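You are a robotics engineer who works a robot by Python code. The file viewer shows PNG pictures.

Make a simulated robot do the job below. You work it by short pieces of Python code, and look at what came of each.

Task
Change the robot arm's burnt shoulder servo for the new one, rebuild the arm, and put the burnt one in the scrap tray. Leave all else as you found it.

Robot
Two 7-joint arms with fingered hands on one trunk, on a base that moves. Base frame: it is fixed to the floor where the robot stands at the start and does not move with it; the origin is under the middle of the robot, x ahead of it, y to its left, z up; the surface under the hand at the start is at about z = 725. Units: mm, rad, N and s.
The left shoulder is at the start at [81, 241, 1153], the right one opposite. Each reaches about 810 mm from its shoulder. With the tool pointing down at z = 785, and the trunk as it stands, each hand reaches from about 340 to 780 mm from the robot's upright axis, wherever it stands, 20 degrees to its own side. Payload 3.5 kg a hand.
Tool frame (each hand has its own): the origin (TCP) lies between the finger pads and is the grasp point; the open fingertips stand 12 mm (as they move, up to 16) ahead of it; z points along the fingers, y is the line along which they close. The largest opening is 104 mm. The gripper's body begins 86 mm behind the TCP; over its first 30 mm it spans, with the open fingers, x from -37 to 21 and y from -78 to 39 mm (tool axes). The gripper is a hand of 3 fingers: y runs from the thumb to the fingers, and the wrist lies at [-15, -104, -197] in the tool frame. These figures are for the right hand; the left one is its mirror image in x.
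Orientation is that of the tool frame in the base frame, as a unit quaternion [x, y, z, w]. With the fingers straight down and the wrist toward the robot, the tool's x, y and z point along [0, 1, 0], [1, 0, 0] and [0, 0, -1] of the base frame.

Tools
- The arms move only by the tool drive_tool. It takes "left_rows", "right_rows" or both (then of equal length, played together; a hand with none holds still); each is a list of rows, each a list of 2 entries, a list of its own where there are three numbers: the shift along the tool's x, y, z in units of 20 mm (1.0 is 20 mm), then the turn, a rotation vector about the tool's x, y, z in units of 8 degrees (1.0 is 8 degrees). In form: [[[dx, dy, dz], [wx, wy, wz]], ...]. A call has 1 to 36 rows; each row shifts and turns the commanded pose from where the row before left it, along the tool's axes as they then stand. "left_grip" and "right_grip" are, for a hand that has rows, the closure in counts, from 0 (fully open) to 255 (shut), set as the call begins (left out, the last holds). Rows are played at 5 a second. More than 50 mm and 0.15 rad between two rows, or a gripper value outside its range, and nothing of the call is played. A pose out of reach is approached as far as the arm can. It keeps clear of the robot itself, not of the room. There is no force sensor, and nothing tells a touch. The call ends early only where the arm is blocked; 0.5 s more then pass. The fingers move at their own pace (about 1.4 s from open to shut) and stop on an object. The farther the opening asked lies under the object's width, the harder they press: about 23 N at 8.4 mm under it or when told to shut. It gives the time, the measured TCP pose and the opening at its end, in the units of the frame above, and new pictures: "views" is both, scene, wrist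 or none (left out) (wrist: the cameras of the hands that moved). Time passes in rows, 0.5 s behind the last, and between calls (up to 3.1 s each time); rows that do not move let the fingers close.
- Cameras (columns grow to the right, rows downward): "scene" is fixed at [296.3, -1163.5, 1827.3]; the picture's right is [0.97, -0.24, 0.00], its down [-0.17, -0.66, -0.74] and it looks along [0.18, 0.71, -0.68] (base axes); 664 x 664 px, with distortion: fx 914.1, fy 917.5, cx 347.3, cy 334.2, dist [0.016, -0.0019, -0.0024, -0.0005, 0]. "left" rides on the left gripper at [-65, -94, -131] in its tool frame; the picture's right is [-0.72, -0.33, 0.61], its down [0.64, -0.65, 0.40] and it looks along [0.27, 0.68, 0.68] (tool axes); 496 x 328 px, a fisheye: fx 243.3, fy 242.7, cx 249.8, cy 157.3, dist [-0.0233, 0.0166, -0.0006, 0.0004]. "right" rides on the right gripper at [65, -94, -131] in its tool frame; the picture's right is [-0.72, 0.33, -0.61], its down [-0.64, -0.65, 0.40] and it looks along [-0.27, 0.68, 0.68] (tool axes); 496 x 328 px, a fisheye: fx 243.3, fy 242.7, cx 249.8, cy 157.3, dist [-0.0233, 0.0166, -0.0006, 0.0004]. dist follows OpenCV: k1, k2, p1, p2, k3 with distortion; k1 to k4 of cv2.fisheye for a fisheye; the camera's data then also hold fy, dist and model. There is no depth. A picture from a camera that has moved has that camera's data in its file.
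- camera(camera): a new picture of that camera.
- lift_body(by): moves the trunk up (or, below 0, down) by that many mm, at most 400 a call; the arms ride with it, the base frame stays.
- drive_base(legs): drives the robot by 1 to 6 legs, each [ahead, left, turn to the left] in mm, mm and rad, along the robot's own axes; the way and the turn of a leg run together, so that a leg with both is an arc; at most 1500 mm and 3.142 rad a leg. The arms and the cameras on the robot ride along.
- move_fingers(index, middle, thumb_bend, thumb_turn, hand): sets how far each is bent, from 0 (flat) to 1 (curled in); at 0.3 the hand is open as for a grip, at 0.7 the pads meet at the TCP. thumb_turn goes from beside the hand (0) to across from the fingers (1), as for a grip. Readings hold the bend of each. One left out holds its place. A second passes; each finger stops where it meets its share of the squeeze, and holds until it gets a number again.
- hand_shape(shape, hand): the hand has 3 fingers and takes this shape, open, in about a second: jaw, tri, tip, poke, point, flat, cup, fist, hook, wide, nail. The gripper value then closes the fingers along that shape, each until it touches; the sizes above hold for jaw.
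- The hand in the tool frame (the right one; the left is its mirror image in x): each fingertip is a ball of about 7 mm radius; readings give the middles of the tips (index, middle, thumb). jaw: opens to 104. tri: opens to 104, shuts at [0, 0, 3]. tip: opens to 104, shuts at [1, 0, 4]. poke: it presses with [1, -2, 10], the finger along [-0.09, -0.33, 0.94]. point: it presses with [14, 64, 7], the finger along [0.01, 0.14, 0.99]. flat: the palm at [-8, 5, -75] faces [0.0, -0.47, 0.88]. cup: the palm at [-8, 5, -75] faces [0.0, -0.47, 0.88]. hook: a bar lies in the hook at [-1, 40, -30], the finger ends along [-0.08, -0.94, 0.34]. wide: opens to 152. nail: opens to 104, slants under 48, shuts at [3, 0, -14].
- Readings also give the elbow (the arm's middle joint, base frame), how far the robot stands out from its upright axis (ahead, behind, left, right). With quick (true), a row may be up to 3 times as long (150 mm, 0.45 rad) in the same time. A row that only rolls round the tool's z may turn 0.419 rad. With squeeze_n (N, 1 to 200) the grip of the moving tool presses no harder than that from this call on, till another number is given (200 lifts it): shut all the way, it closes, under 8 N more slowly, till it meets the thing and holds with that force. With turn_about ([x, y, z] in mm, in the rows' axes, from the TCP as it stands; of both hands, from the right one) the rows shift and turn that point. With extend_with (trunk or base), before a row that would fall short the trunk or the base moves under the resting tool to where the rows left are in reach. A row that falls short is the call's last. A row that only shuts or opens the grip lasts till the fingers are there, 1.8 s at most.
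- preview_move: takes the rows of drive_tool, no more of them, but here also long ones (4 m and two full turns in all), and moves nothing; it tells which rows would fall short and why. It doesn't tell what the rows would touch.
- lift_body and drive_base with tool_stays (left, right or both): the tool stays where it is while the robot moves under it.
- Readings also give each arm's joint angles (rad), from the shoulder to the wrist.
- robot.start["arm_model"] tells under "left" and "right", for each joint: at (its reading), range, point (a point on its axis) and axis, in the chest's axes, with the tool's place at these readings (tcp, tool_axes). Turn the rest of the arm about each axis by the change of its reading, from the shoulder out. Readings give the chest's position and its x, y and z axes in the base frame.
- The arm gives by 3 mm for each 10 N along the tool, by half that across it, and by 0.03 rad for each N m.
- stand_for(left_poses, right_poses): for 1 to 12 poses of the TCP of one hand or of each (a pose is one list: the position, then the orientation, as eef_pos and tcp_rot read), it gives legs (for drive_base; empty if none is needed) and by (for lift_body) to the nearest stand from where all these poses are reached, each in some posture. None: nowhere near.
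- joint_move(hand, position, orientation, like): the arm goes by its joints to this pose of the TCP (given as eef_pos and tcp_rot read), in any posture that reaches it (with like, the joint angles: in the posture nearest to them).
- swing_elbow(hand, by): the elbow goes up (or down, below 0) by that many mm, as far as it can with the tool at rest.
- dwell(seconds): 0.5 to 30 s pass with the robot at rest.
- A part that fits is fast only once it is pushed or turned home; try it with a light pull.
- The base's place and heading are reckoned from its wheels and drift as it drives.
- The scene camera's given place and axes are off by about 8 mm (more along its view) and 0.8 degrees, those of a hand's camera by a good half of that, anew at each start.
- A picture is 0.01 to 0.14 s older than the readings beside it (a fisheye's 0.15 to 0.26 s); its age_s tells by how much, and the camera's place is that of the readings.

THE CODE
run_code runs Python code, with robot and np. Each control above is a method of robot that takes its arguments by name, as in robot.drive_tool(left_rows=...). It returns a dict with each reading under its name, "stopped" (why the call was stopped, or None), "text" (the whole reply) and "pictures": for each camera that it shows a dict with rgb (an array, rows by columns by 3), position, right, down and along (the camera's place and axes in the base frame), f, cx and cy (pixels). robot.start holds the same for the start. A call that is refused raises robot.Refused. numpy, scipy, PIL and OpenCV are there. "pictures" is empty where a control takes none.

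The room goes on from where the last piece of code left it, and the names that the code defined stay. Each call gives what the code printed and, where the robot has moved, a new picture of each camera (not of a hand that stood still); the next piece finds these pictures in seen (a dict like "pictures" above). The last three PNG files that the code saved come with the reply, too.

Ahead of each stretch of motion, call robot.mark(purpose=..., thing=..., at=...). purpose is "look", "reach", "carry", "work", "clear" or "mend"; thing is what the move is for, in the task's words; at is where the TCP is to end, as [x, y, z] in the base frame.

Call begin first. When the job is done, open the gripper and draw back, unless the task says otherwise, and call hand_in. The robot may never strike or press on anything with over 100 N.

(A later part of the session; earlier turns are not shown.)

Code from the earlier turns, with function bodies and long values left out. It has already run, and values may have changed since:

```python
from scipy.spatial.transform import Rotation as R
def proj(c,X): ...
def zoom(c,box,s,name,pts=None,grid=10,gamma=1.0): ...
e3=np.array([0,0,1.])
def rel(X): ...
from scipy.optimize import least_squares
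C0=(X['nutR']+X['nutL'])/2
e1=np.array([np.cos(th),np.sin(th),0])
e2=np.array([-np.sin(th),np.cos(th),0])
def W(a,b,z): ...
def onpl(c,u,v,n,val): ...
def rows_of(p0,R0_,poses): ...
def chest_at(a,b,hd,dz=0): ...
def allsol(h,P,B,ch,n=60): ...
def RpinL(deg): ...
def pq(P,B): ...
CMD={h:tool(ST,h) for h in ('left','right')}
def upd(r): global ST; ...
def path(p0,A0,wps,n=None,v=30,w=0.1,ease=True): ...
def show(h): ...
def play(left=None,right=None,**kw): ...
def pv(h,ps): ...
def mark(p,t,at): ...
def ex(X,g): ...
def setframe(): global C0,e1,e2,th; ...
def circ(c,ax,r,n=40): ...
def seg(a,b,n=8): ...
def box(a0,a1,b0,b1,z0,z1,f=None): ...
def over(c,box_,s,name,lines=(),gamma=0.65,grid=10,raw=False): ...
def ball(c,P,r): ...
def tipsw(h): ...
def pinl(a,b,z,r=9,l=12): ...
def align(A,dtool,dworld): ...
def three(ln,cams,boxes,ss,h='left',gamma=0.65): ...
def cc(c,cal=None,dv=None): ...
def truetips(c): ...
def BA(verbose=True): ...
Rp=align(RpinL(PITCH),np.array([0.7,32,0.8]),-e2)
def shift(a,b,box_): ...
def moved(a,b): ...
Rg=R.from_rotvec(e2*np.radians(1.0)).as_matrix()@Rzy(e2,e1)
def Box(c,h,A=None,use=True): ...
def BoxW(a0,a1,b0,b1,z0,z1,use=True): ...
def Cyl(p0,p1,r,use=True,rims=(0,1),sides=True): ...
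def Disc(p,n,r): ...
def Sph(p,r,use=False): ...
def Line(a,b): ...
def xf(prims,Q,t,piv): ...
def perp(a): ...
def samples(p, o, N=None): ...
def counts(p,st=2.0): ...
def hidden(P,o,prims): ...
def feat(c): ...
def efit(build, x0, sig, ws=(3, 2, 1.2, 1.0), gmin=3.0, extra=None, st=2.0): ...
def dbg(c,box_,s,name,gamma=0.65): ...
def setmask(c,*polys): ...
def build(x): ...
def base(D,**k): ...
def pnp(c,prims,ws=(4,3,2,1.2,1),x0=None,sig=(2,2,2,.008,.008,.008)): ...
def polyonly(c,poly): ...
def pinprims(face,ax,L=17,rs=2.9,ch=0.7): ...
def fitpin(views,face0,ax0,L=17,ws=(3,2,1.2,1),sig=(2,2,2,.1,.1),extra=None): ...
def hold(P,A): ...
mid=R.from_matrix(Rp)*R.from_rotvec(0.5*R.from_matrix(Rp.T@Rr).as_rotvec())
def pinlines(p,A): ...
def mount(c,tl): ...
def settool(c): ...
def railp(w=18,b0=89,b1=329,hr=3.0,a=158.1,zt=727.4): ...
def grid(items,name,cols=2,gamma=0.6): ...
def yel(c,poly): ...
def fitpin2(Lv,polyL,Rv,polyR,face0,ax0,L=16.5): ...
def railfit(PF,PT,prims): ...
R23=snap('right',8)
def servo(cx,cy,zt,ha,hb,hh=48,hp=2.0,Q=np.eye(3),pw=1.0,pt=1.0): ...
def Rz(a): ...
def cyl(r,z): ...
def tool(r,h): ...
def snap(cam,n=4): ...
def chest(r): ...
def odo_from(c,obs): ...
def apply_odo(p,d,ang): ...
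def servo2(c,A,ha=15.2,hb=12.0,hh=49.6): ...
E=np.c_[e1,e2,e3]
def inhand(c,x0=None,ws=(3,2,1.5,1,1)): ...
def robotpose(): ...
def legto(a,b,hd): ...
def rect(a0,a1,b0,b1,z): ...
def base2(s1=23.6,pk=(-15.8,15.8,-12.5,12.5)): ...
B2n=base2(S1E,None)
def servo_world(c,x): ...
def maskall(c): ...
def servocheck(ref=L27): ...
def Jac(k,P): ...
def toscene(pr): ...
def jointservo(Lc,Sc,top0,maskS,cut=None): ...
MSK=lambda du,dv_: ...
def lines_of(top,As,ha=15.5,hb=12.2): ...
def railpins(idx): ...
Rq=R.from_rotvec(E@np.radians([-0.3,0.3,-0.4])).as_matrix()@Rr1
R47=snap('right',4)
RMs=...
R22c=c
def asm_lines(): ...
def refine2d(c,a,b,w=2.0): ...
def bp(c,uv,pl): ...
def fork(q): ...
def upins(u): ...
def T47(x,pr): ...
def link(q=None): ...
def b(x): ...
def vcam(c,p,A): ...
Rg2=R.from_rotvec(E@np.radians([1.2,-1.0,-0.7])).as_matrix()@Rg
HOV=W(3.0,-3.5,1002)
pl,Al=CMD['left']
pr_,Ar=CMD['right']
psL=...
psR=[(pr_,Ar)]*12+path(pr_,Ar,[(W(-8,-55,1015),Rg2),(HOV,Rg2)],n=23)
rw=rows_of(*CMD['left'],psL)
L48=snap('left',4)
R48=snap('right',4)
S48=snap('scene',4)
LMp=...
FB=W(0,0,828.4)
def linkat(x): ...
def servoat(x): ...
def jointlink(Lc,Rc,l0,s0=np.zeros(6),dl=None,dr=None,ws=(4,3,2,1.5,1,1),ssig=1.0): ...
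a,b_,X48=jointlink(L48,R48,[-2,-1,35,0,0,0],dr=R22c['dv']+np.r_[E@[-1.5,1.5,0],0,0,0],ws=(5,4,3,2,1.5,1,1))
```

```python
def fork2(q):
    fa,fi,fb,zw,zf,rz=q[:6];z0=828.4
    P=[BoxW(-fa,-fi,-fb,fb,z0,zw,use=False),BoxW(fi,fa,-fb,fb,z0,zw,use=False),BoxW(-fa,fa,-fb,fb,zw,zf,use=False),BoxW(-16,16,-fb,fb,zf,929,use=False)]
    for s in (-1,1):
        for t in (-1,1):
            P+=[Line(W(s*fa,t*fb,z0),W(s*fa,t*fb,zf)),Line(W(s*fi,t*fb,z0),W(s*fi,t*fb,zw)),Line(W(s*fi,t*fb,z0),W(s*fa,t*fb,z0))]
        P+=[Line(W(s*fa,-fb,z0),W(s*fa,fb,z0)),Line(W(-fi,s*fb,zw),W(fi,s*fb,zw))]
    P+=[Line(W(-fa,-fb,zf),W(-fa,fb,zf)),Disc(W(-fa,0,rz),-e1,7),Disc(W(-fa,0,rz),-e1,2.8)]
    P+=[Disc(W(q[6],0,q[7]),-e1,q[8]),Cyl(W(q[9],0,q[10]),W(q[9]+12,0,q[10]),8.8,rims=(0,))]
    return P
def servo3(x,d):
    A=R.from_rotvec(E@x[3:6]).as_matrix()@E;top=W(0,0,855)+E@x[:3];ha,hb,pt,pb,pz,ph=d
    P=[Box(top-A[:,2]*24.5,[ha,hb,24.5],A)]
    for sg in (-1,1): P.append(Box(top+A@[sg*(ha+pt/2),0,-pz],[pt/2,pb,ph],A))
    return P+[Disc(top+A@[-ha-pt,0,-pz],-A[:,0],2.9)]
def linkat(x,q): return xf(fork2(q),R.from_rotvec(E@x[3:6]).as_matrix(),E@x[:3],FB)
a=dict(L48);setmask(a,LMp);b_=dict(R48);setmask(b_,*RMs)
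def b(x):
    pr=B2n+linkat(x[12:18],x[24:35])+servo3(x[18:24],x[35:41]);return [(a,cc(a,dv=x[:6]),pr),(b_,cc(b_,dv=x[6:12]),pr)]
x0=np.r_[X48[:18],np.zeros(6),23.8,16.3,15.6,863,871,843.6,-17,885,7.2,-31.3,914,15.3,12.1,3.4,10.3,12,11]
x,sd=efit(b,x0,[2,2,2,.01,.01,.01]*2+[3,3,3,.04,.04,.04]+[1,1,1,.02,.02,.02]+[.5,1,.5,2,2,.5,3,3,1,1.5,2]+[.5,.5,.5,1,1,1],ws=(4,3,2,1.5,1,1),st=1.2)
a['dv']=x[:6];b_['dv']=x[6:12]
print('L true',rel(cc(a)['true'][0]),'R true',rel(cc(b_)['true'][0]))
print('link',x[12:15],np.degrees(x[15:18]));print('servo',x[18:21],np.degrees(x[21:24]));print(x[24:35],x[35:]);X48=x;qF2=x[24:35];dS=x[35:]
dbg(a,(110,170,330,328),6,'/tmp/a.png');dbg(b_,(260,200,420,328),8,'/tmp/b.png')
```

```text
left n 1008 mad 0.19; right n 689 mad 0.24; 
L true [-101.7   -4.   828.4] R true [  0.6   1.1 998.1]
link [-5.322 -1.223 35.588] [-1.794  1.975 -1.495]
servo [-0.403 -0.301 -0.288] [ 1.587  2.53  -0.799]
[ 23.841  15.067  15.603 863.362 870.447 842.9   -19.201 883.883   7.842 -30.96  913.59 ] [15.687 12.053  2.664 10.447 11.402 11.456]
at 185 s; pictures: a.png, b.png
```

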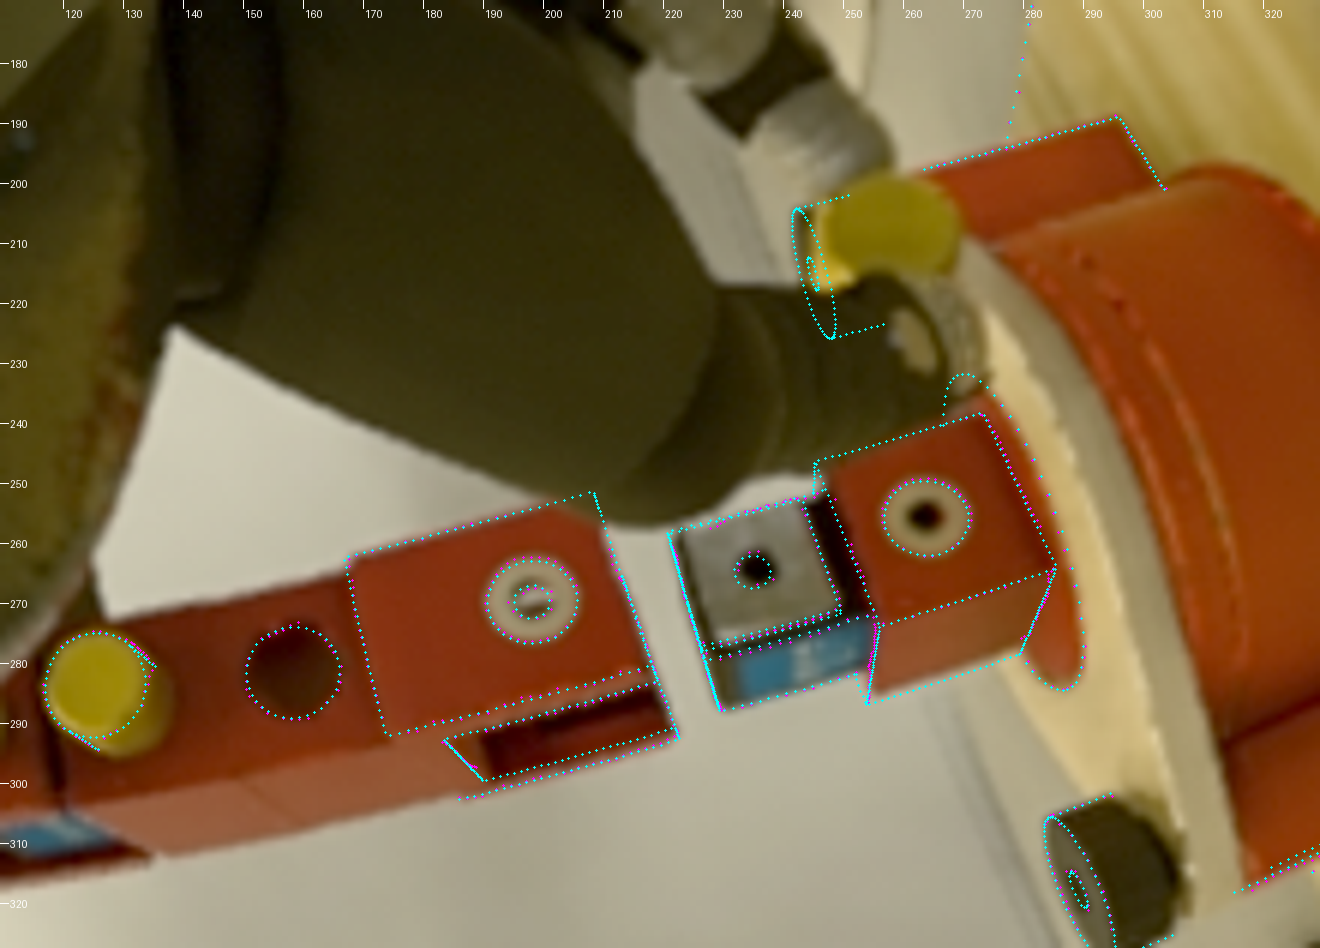

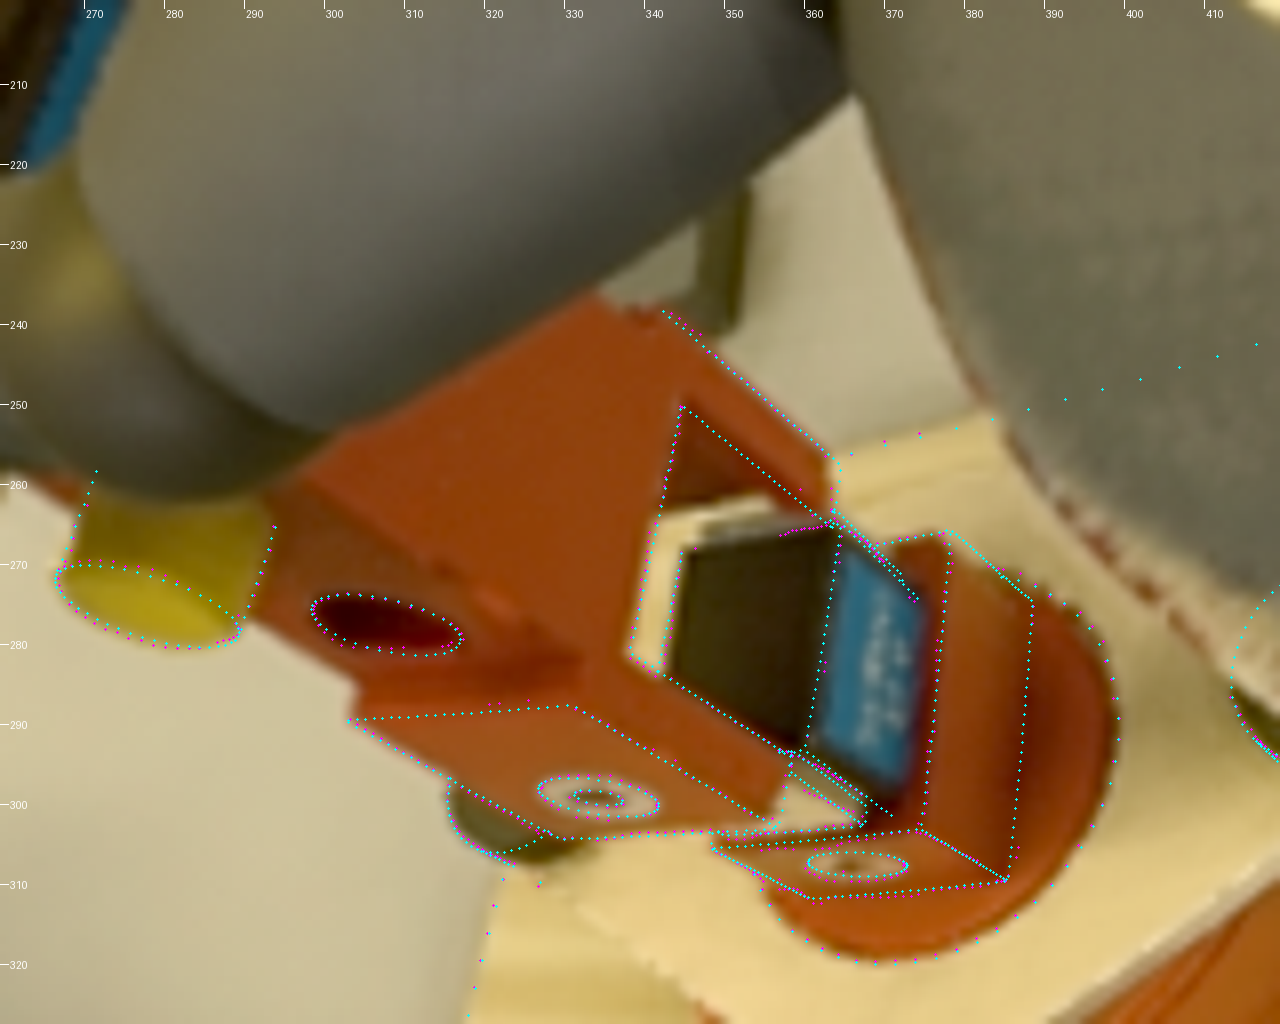

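```python
Rg3=R.from_rotvec(E@np.radians([1.2,-0.5,0.9])).as_matrix()@Rg2
H2=HOV+E@np.array([4.6-1.2,-2.0,-6])
mark('carry','upper arm',W(4,-5.5,963))
ps=path(*CMD['right'],[(H2,Rg3)],n=4)
r=play(right=ps+[ps[-1]]*2)
L49=snap('left',4);R49=snap('right',4)
def jointlink(Lc,Rc,x0,ws=(4,3,2,1.5,1,1),ssig=0.5):
    a=dict(Lc);setmask(a,LMp);b_=dict(Rc);setmask(b_,*RMs)
    def b(x):
        pr=B2n+linkat(x[12:18],qF2)+servo3(x[18:24],dS);return [(a,cc(a,dv=x[:6]),pr),(b_,cc(b_,dv=x[6:12]),pr)]
    x,sd=efit(b,x0[:24],[2,2,2,.01,.01,.01]*2+[3,3,3,.04,.04,.04]+[ssig*v for v in (1,1,.5,.03,.03,.03)],ws=ws,st=1.2)
    a['dv']=x[:6];b_['dv']=x[6:12]
    print('L true',rel(cc(a)['true'][0]),'cmd',rel(CMD['left'][0]),'R true',rel(cc(b_)['true'][0]),'cmd',rel(CMD['right'][0]))
    print('link',x[12:15],np.degrees(x[15:18]));print('servo',x[18:21],np.degrees(x[21:]))
    return a,b_,x
qF2[1]=16.0
x0=X48[:24].copy();x0[12:18]=np.r_[-0.3,-0.3,29.6,np.radians([-0.5,1.5,-0.6])]
a,b_,X49=jointlink(L49,R49,x0)
dbg(a,(150,220,300,320),8,'/tmp/a.png');dbg(b_,(290,230,410,328),10,'/tmp/b.png')
```

```text
t 186.6 stopped None chest [58.4, -1.8, 1156.3]
right rel [  5.2  -4.  993.7] meas-cmd [-1.2  1.5 -2.3] rot [-0.03  0.09 -0.2 ] w 38.8 tips [[5.3, 26.6, 4.5], [-11.5, 27.0, 3.6], [-0.3, -29.6, 3.2]] q [0.719, 0.393, -0.641, 1.616, 1.922, -0.658, 0.4] elb [-370. -264.  921.]
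left n 901 mad 0.21; right n 754 mad 0.29; 
L true [-101.9   -3.9  828.2] cmd [-100.   -4.  828.] R true [  5.   -0.9 991.6] cmd [  6.4  -5.5 996. ]
link [-0.661  0.307 29.802] [ 0.216  1.575 -0.895]
servo [-0.109 -0.542 -0.25 ] [ 1.728  2.647 -0.941]
at 187 s; pictures: scene, right, a.png, b.png
```

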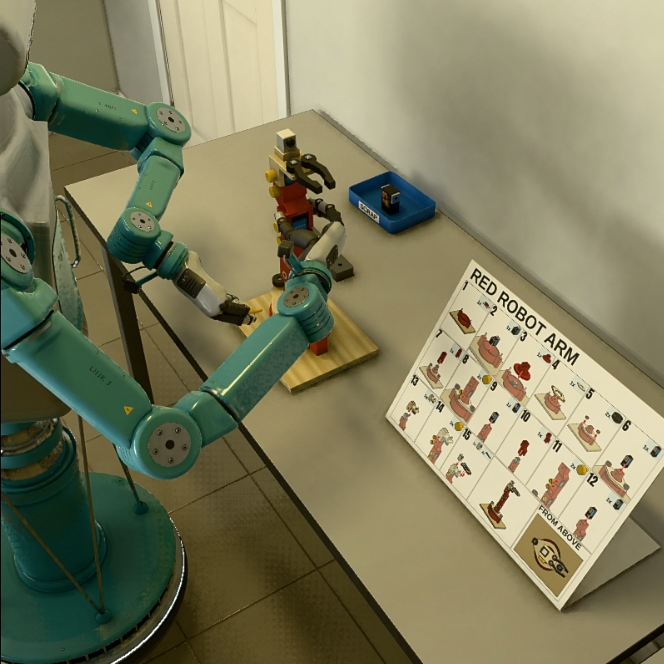

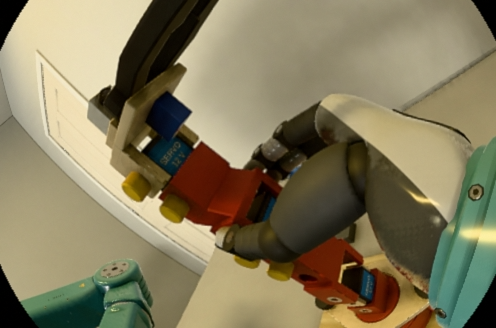

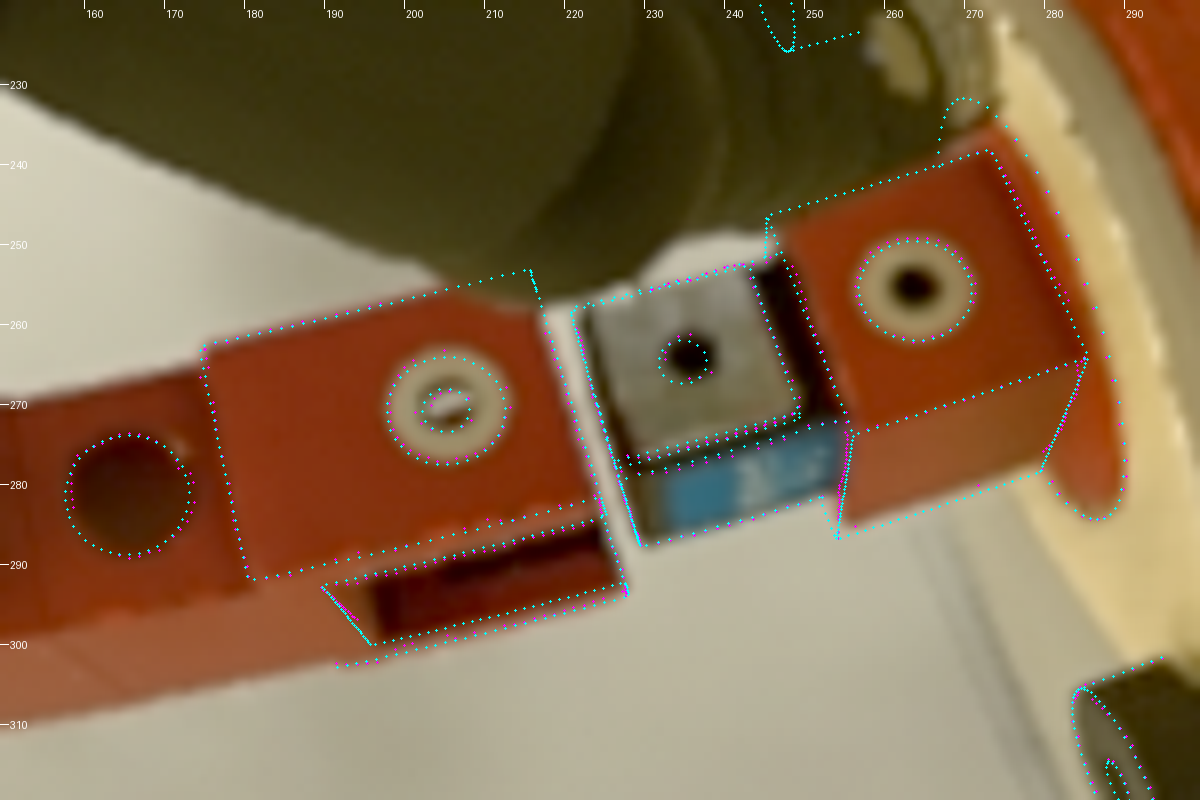

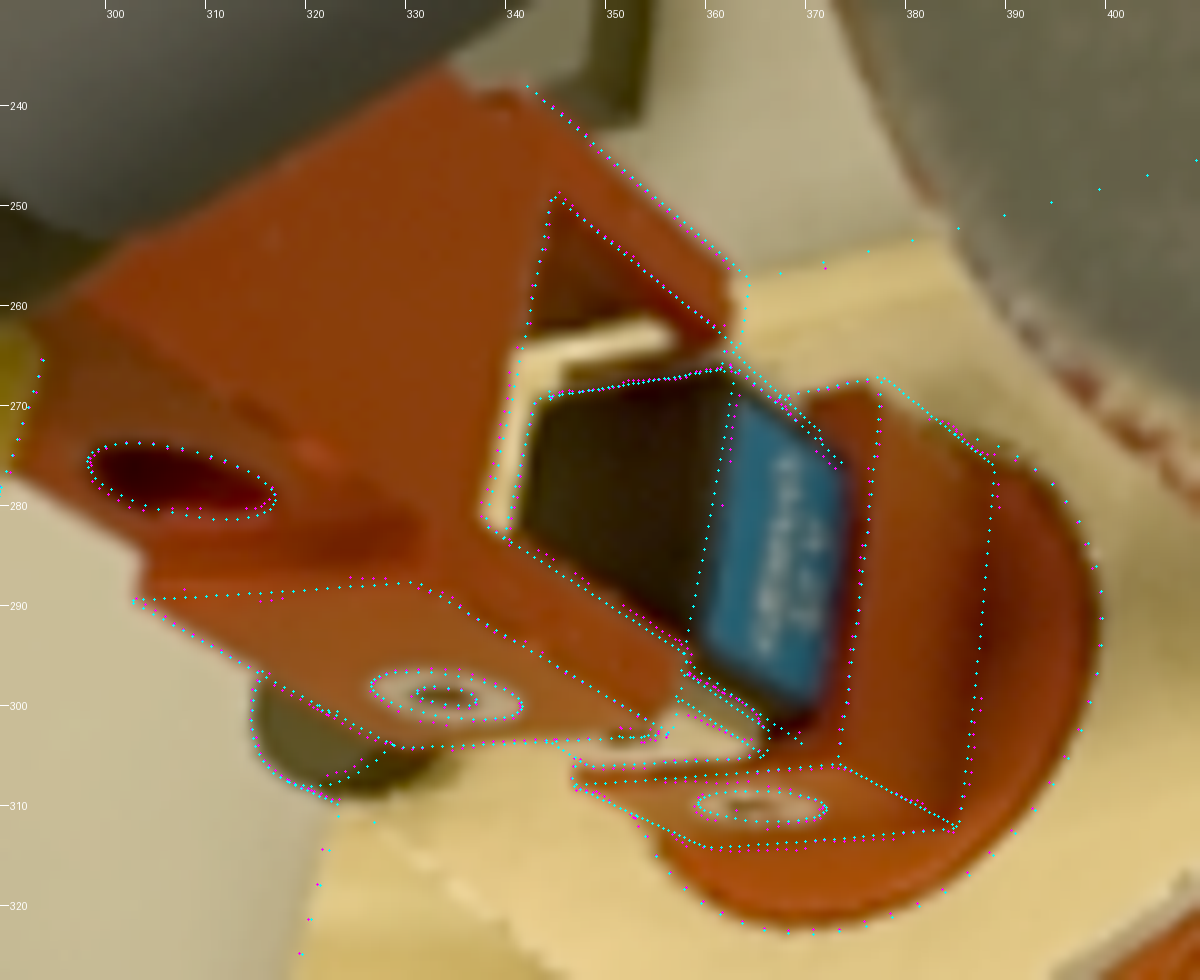

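```python
H3=H2+E@np.array([0.3,-0.7,-10])
ps=path(*CMD['right'],[(H2+E@np.array([0.4,-0.7,-2.5]),Rg3),(H3,Rg3)],n=6)
r=play(right=ps+[ps[-1]]*2)
L50=snap('left',4);R50=snap('right',4)
x0=X49.copy();x0[12:15]+=[0.3,-0.7,-10]
a,b_,X50=jointlink(L50,R50,x0)
grid([(L49,(150,220,300,320),5,[]),(L50,(150,220,300,320),5,[]),(R49,(290,230,410,328),6,[]),(R50,(290,230,410,328),6,[])],'/tmp/a.png')
```

```text
t 188.3 stopped None chest [58.1, -1.8, 1156.4]
right rel [  6.3  -5.4 983.9] meas-cmd [-0.4  0.8 -2.1] rot [ 0.06 -0.04 -0.21] w 38.7 tips [[6.9, 27.1, 3.3], [-10.9, 26.9, 4.2], [1.7, -30.4, 3.1]] q [0.705, 0.379, -0.63, 1.592, 1.934, -0.672, 0.363] elb [-368. -262.  917.]
left n 816 mad 0.21; right n 731 mad 0.27; 
L true [-102.    -4.   828.5] cmd [-100.   -4.  828.] R true [  5.   -1.1 983.3] cmd [  6.7  -6.2 986. ]
link [ 0.328  0.057 23.853] [-0.138  1.1   -0.589]
servo [-0.453 -0.215 -0.206] [ 1.014  1.92  -0.53 ]
at 188 s; pictures: scene, right, t.png, a.png
```

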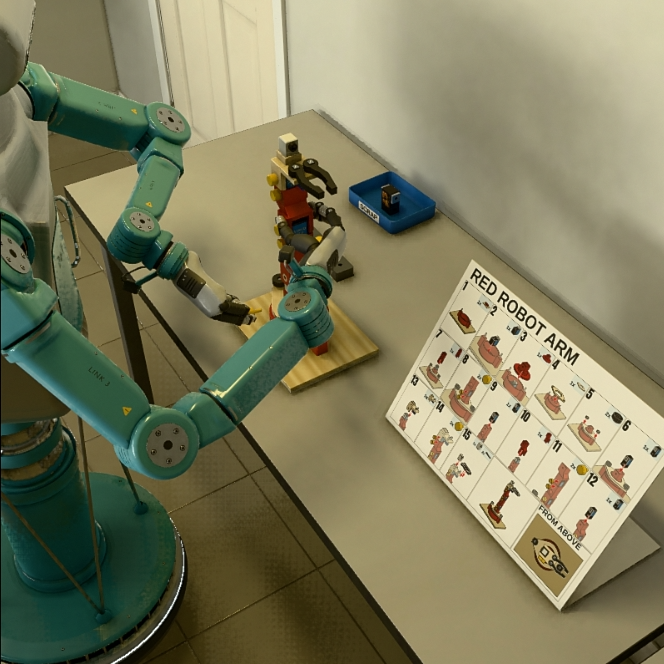

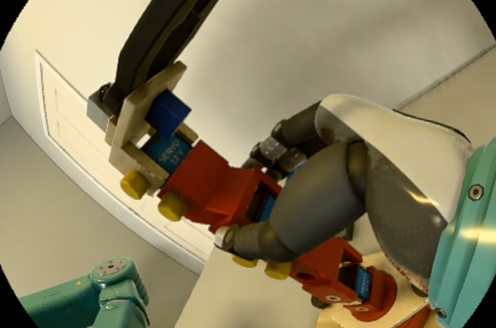

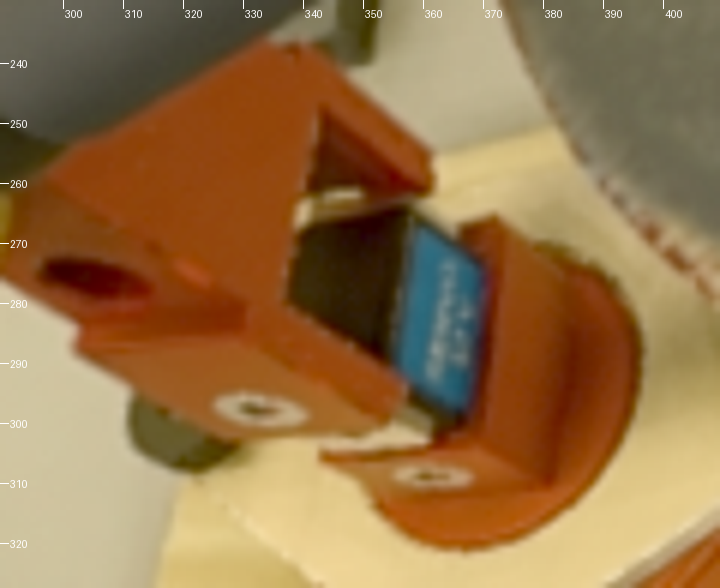

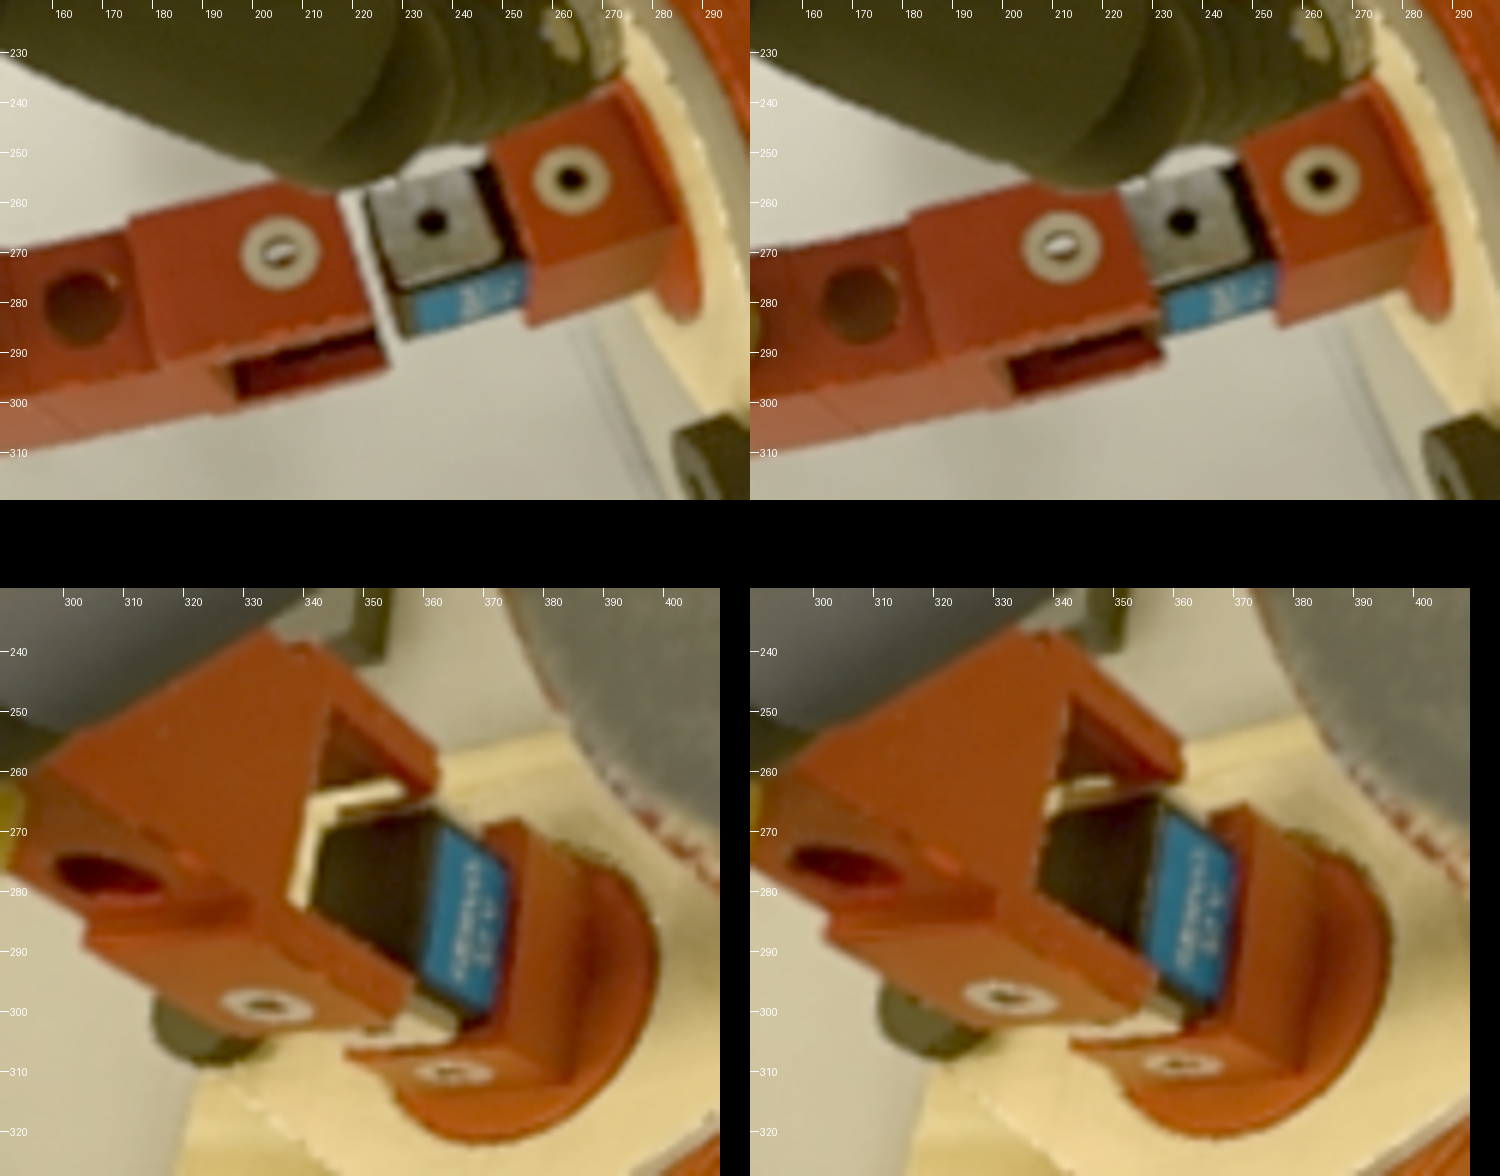

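```python
L50=snap('left',12);R50=snap('right',12)
a,b_,X50=jointlink(L50,R50,X50,ws=(2,1.5,1,1))
zoom(L50,(195,240,265,305),18,'/tmp/a.png',gamma=0.5)
zoom(R50,(325,240,385,315),17,'/tmp/b.png',gamma=0.5)
grid([(R47,(325,235,375,310),12,[]),(R23,(325,235,375,310),12,[])],'/tmp/c.png',gamma=0.5)
```

```text
left n 823 mad 0.21; right n 733 mad 0.24; 
L true [-102.    -4.   828.5] cmd [-100.   -4.  828.] R true [  4.8  -1.  983.3] cmd [  6.7  -6.2 986. ]
link [ 0.285  0.014 23.872] [-0.177  1.044 -0.661]
servo [-0.578 -0.159 -0.114] [ 0.894  1.568 -0.515]
at 188 s; pictures: b.png, t.png, c.png
```

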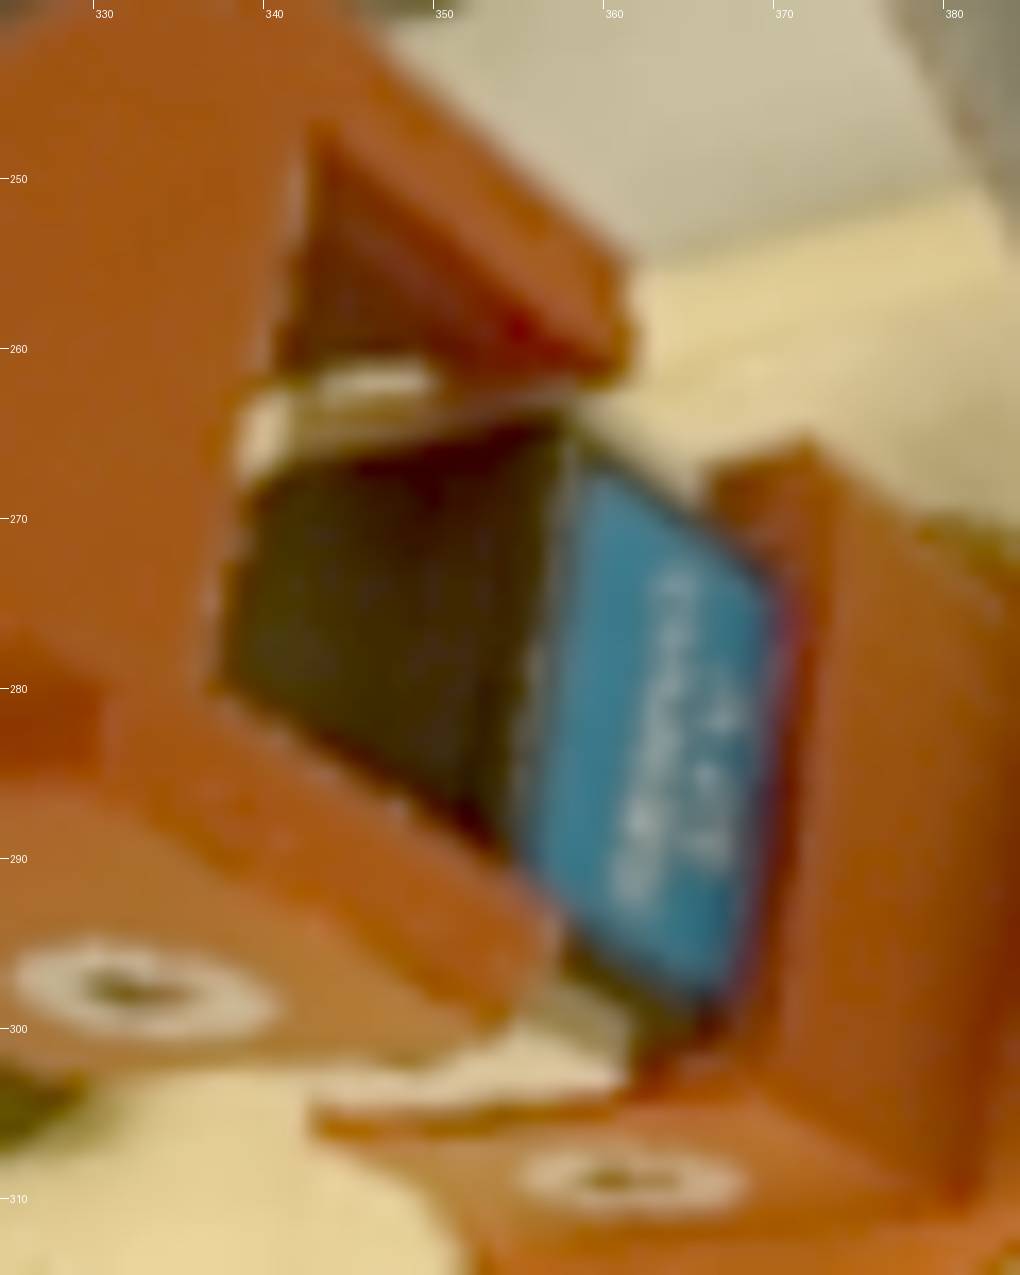

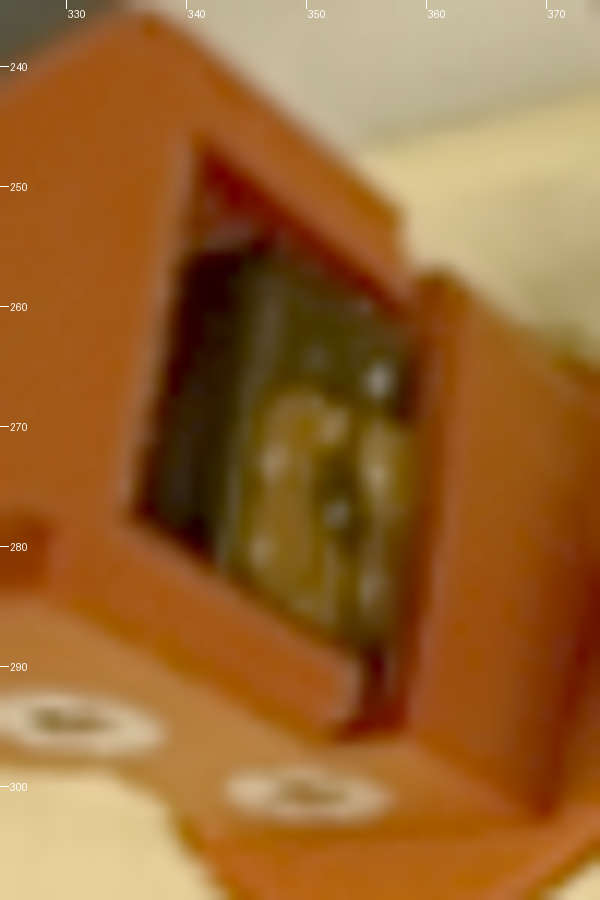

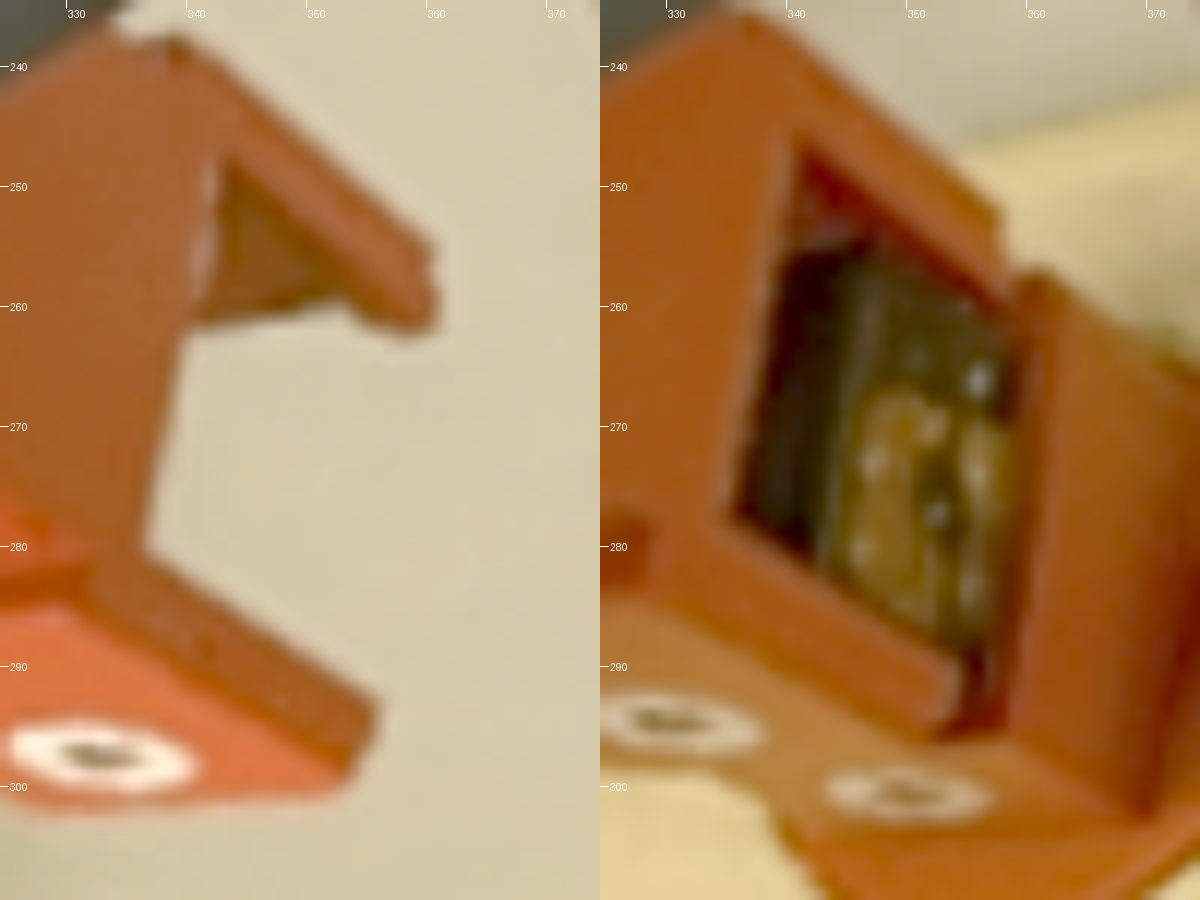

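View /tmp/a.png

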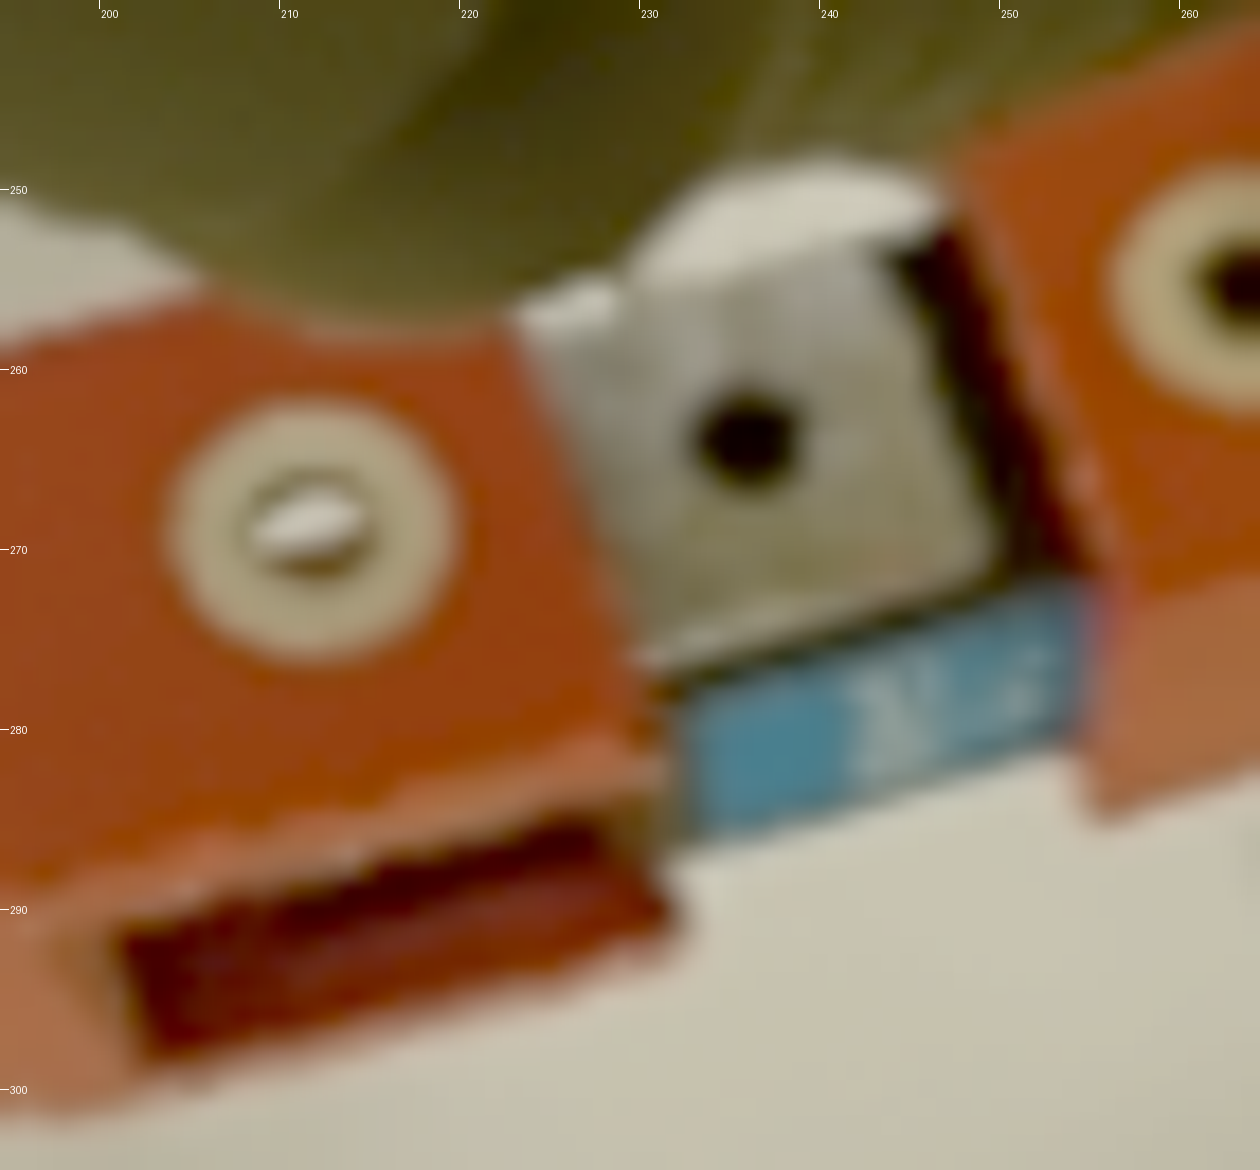

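```python
for nm,bx in (('hole',(230,258,243,271)),('plate lower',(238,251,252,278)),('label',(236,274,254,287)),('sock ring',(254,246,274,266)),('nut',(280,298,310,326))):
    print(nm,shift(L49,L50,bx),shift(L48,L49,bx))
k=cc(a)
for P in (W(-18.5,0,843.4),W(0,12,840)):
    print([ (proj(k,np.array([P+d]))-proj(k,np.array([P])))[0] for d in (e1,e2,e3)])
grid([(R49,(335,250,370,275),20,[]),(R50,(335,250,370,275),20,[]),(R48,(335,250,370,275),20,[]),(R47,(335,250,370,275),20,[])],'/tmp/a.png',gamma=0.7)
```

```text
hole (array([ 0.12, -0.07], dtype=float32), 0.989) (array([ 0.08, -0.14], dtype=float32), 0.989)
plate lower (array([ 0.21, -0.03], dtype=float32), 0.993) (array([ 0.02, -0.06], dtype=float32), 0.993)
label (array([ 0.04, -0.02], dtype=float32), 0.998) (array([ 0.01, -0.09], dtype=float32), 0.997)
sock ring (array([0.09, 0.03], dtype=float32), 0.997) (array([-0.02, -0.15], dtype=float32), 0.991)
nut (array([ 0.05, -0.04], dtype=float32), 0.998) (array([-0.  , -0.05], dtype=float32), 0.995)
[array([0.015, 0.38 ]), array([0.312, 0.874]), array([-0.985,  0.271])]
[array([-0.01 ,  0.302]), array([0.313, 0.843]), array([-0.937,  0.272])]
at 188 s; pictures: t.png, a.png
```

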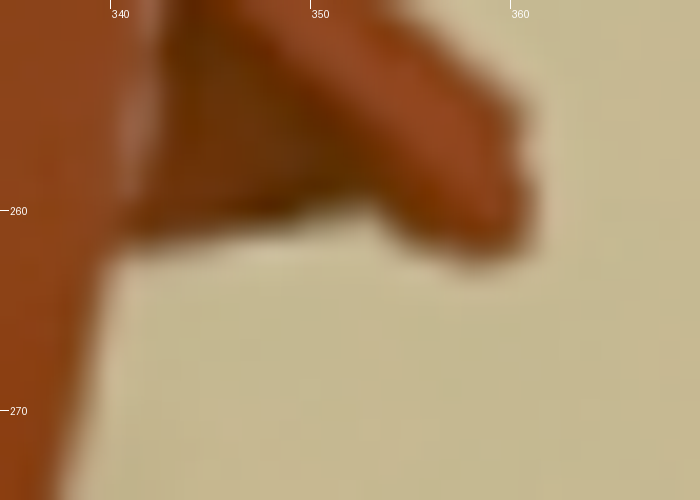

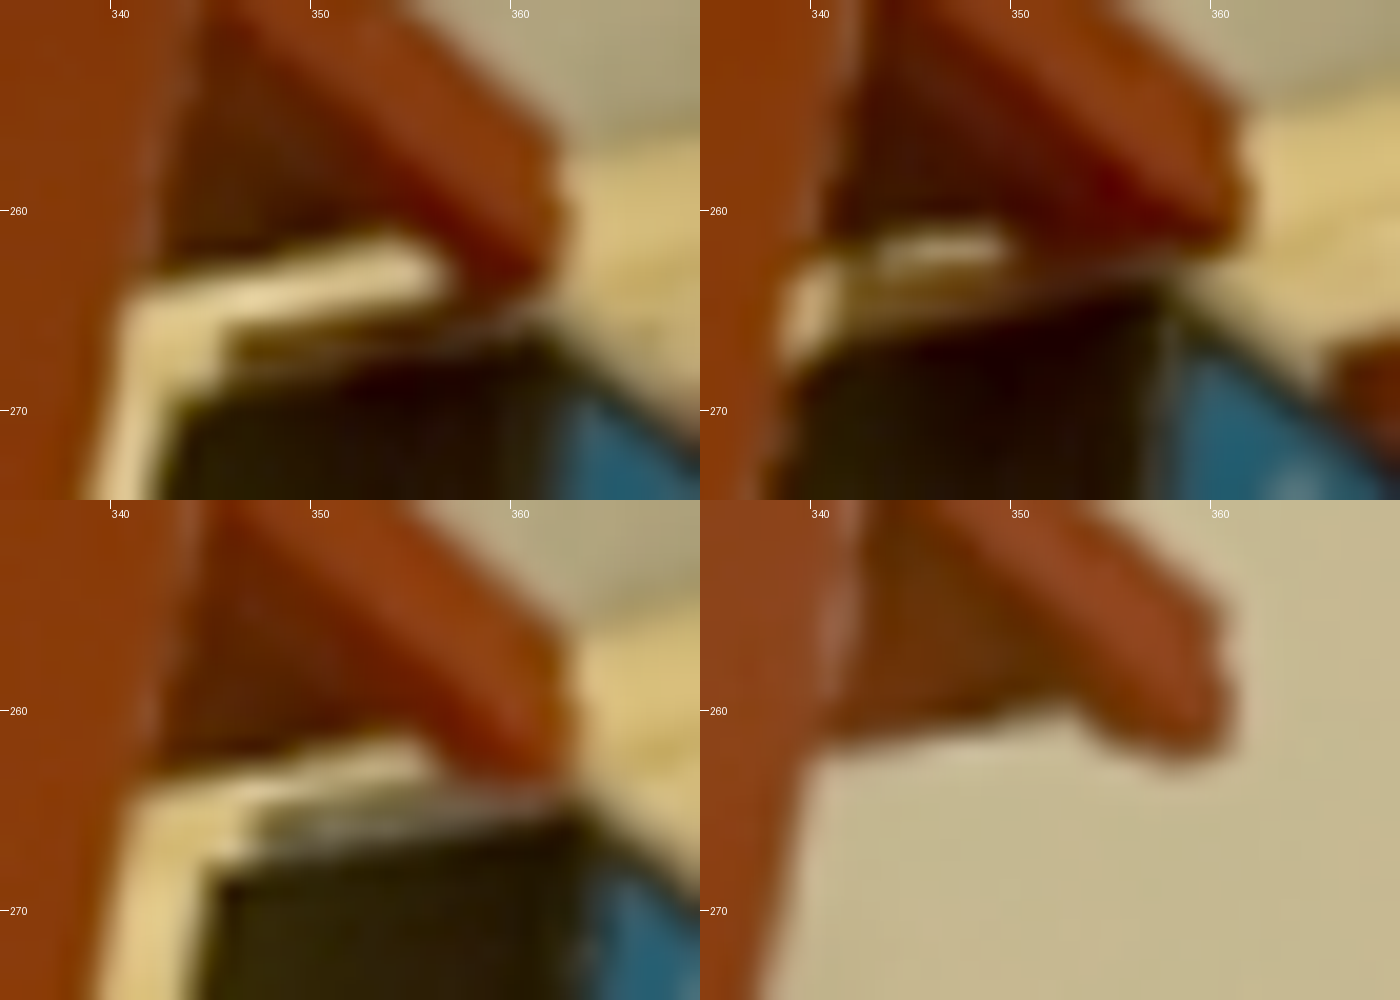

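```python
def ringfit(c,P0,r,axes=(1,2),free_r=True,ws=(2,1.5,1,1)):
    d=dict(c);d.pop('mask',None);k=cc(c)
    def b(x): return [(d,k,[Disc(P0+E[:,axes[0]]*x[0]+E[:,axes[1]]*x[1],-e1,r+x[2])])]
    import io,contextlib
    with contextlib.redirect_stdout(io.StringIO()): x,sd=efit(b,[0,0,0],[2,2,.5],ws=ws,st=0.4)
    P=P0+E[:,axes[0]]*x[0]+E[:,axes[1]]*x[1];return P,proj(k,P[None])[0],r+x[2]
def ring3(Lc,Rc,P0,r):
    _,u1_,r1=ringfit(Lc,P0,r);_,u2_,r2=ringfit(Rc,P0,r,axes=(0,1))
    kL,kR=cc(Lc),cc(Rc);s=least_squares(lambda x:np.r_[proj(kL,(P0+x)[None])[0]-u1_,proj(kR,(P0+x)[None])[0]-u2_],np.zeros(3))
    print(rel(P0+s.x).round(2),np.round(E.T@(P0+s.x-C0),2),'res',s.fun.round(2),u1_.round(2),u2_.round(2),round(r1,2),round(r2,2));return P0+s.x
ring3(a,b_,W(-19.8,0,814.1),7);ring3(a,b_,W(-23.6,0,866.9),7)
for nm,P,r_ in (('sock hole',W(-19.8,0,814.1),2.9),('horn hole',W(-18.7,0,843.4),2.9)):
    P,uv,r1=ringfit(a,P,r_);print(nm,np.round(E.T@(P-C0),2),uv,r1)
a9,b9,_=jointlink(L49,R49,X49,ws=(1.5,1,1))
ring3(a9,b9,W(-19.8,0,814.1),7);ring3(a9,b9,W(-24.4,0.3,872.8),7)
for nm,P,r_ in (('sock hole',W(-19.8,0,814.1),2.9),('horn hole',W(-18.7,0,843.4),2.9)):
    P,uv,r1=ringfit(a9,P,r_);print(nm,np.round(E.T@(P-C0),2),uv,r1)
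# horn plate edges in the left view
for p_,q_ in (((231,255.8),(242,253.2)),((232,275.8),(248,271.5)),((232,278),(248,273.5)),((234,286.5),(250,282)),((224,260),(229,274))):
    u,v=refine2d(a9,p_,q_,w=1.2);print(u,v,rel(onpl(a9,*u,e1,-18.7)),rel(onpl(a9,*v,e1,-18.7)))
```

```text
[-20.3   0.  814.3] [-20.29   0.01 814.3 ] res [-0.05  0.19  0.17  0.12] [264.   255.48] [361.58 308.95] 7.28 7.37
[-23.5   0.3 867.1] [-23.54   0.3  867.07] res [-0.12  0.25  0.23  0.13] [211.91 268.92] [332.92 297.99] 7.18 7.25
sock hole [-19.8   -0.42 814.11] [263.926 255.455] 2.8598095263824597
horn hole [-18.7   -0.52 842.89] [236.099 263.952] 3.0264486760657983
left n 902 mad 0.20; right n 750 mad 0.29; 
L true [-101.9   -3.9  828.2] cmd [-100.   -4.  828.] R true [  5.4  -1.1 991.5] cmd [  6.7  -6.2 986. ]
link [-0.558  0.211 29.829] [ 0.239  1.659 -0.972]
servo [-0.009 -0.567 -0.239] [ 1.765  2.689 -1.076]
[-20.4   0.1 814.4] [-20.4    0.14 814.36] res [-0.07  0.25  0.25  0.17] [263.91 255.49] [365.22 310.48] 7.26 7.2
[-24.2   0.4 873.1] [-24.24   0.37 873.12] res [-0.18  0.38  0.35  0.19] [205.59 270.09] [334.12 299.32] 7.2 7.21
sock hole [-19.8   -0.44 814.11] [263.811 255.431] 2.9131296296356135
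horn hole [-18.7   -0.5  842.86] [236.011 263.972] 3.007527681467988
[230.987 255.746] [241.837 252.51 ] [-18.7 -10.7 844.9] [-18.7 -11.  833.5]
[232.203 276.557] [248.069 271.756] [-18.7  11.3 850.4] [-18.7  11.  834.5]
[231.545 276.382] [248.292 274.54 ] [-18.7  11.  850.9] [-18.7  13.9 835.2]
[234.136 286.984] [250.109 282.388] [-18.7  22.2 851.9] [-18.7  22.2 836.3]
[223.97  260.011] [228.136 274.309] [-18.7  -8.1 852.8] [-18.7   7.9 853.4]
at 188 s; pictures: none, as the robot has not moved
```

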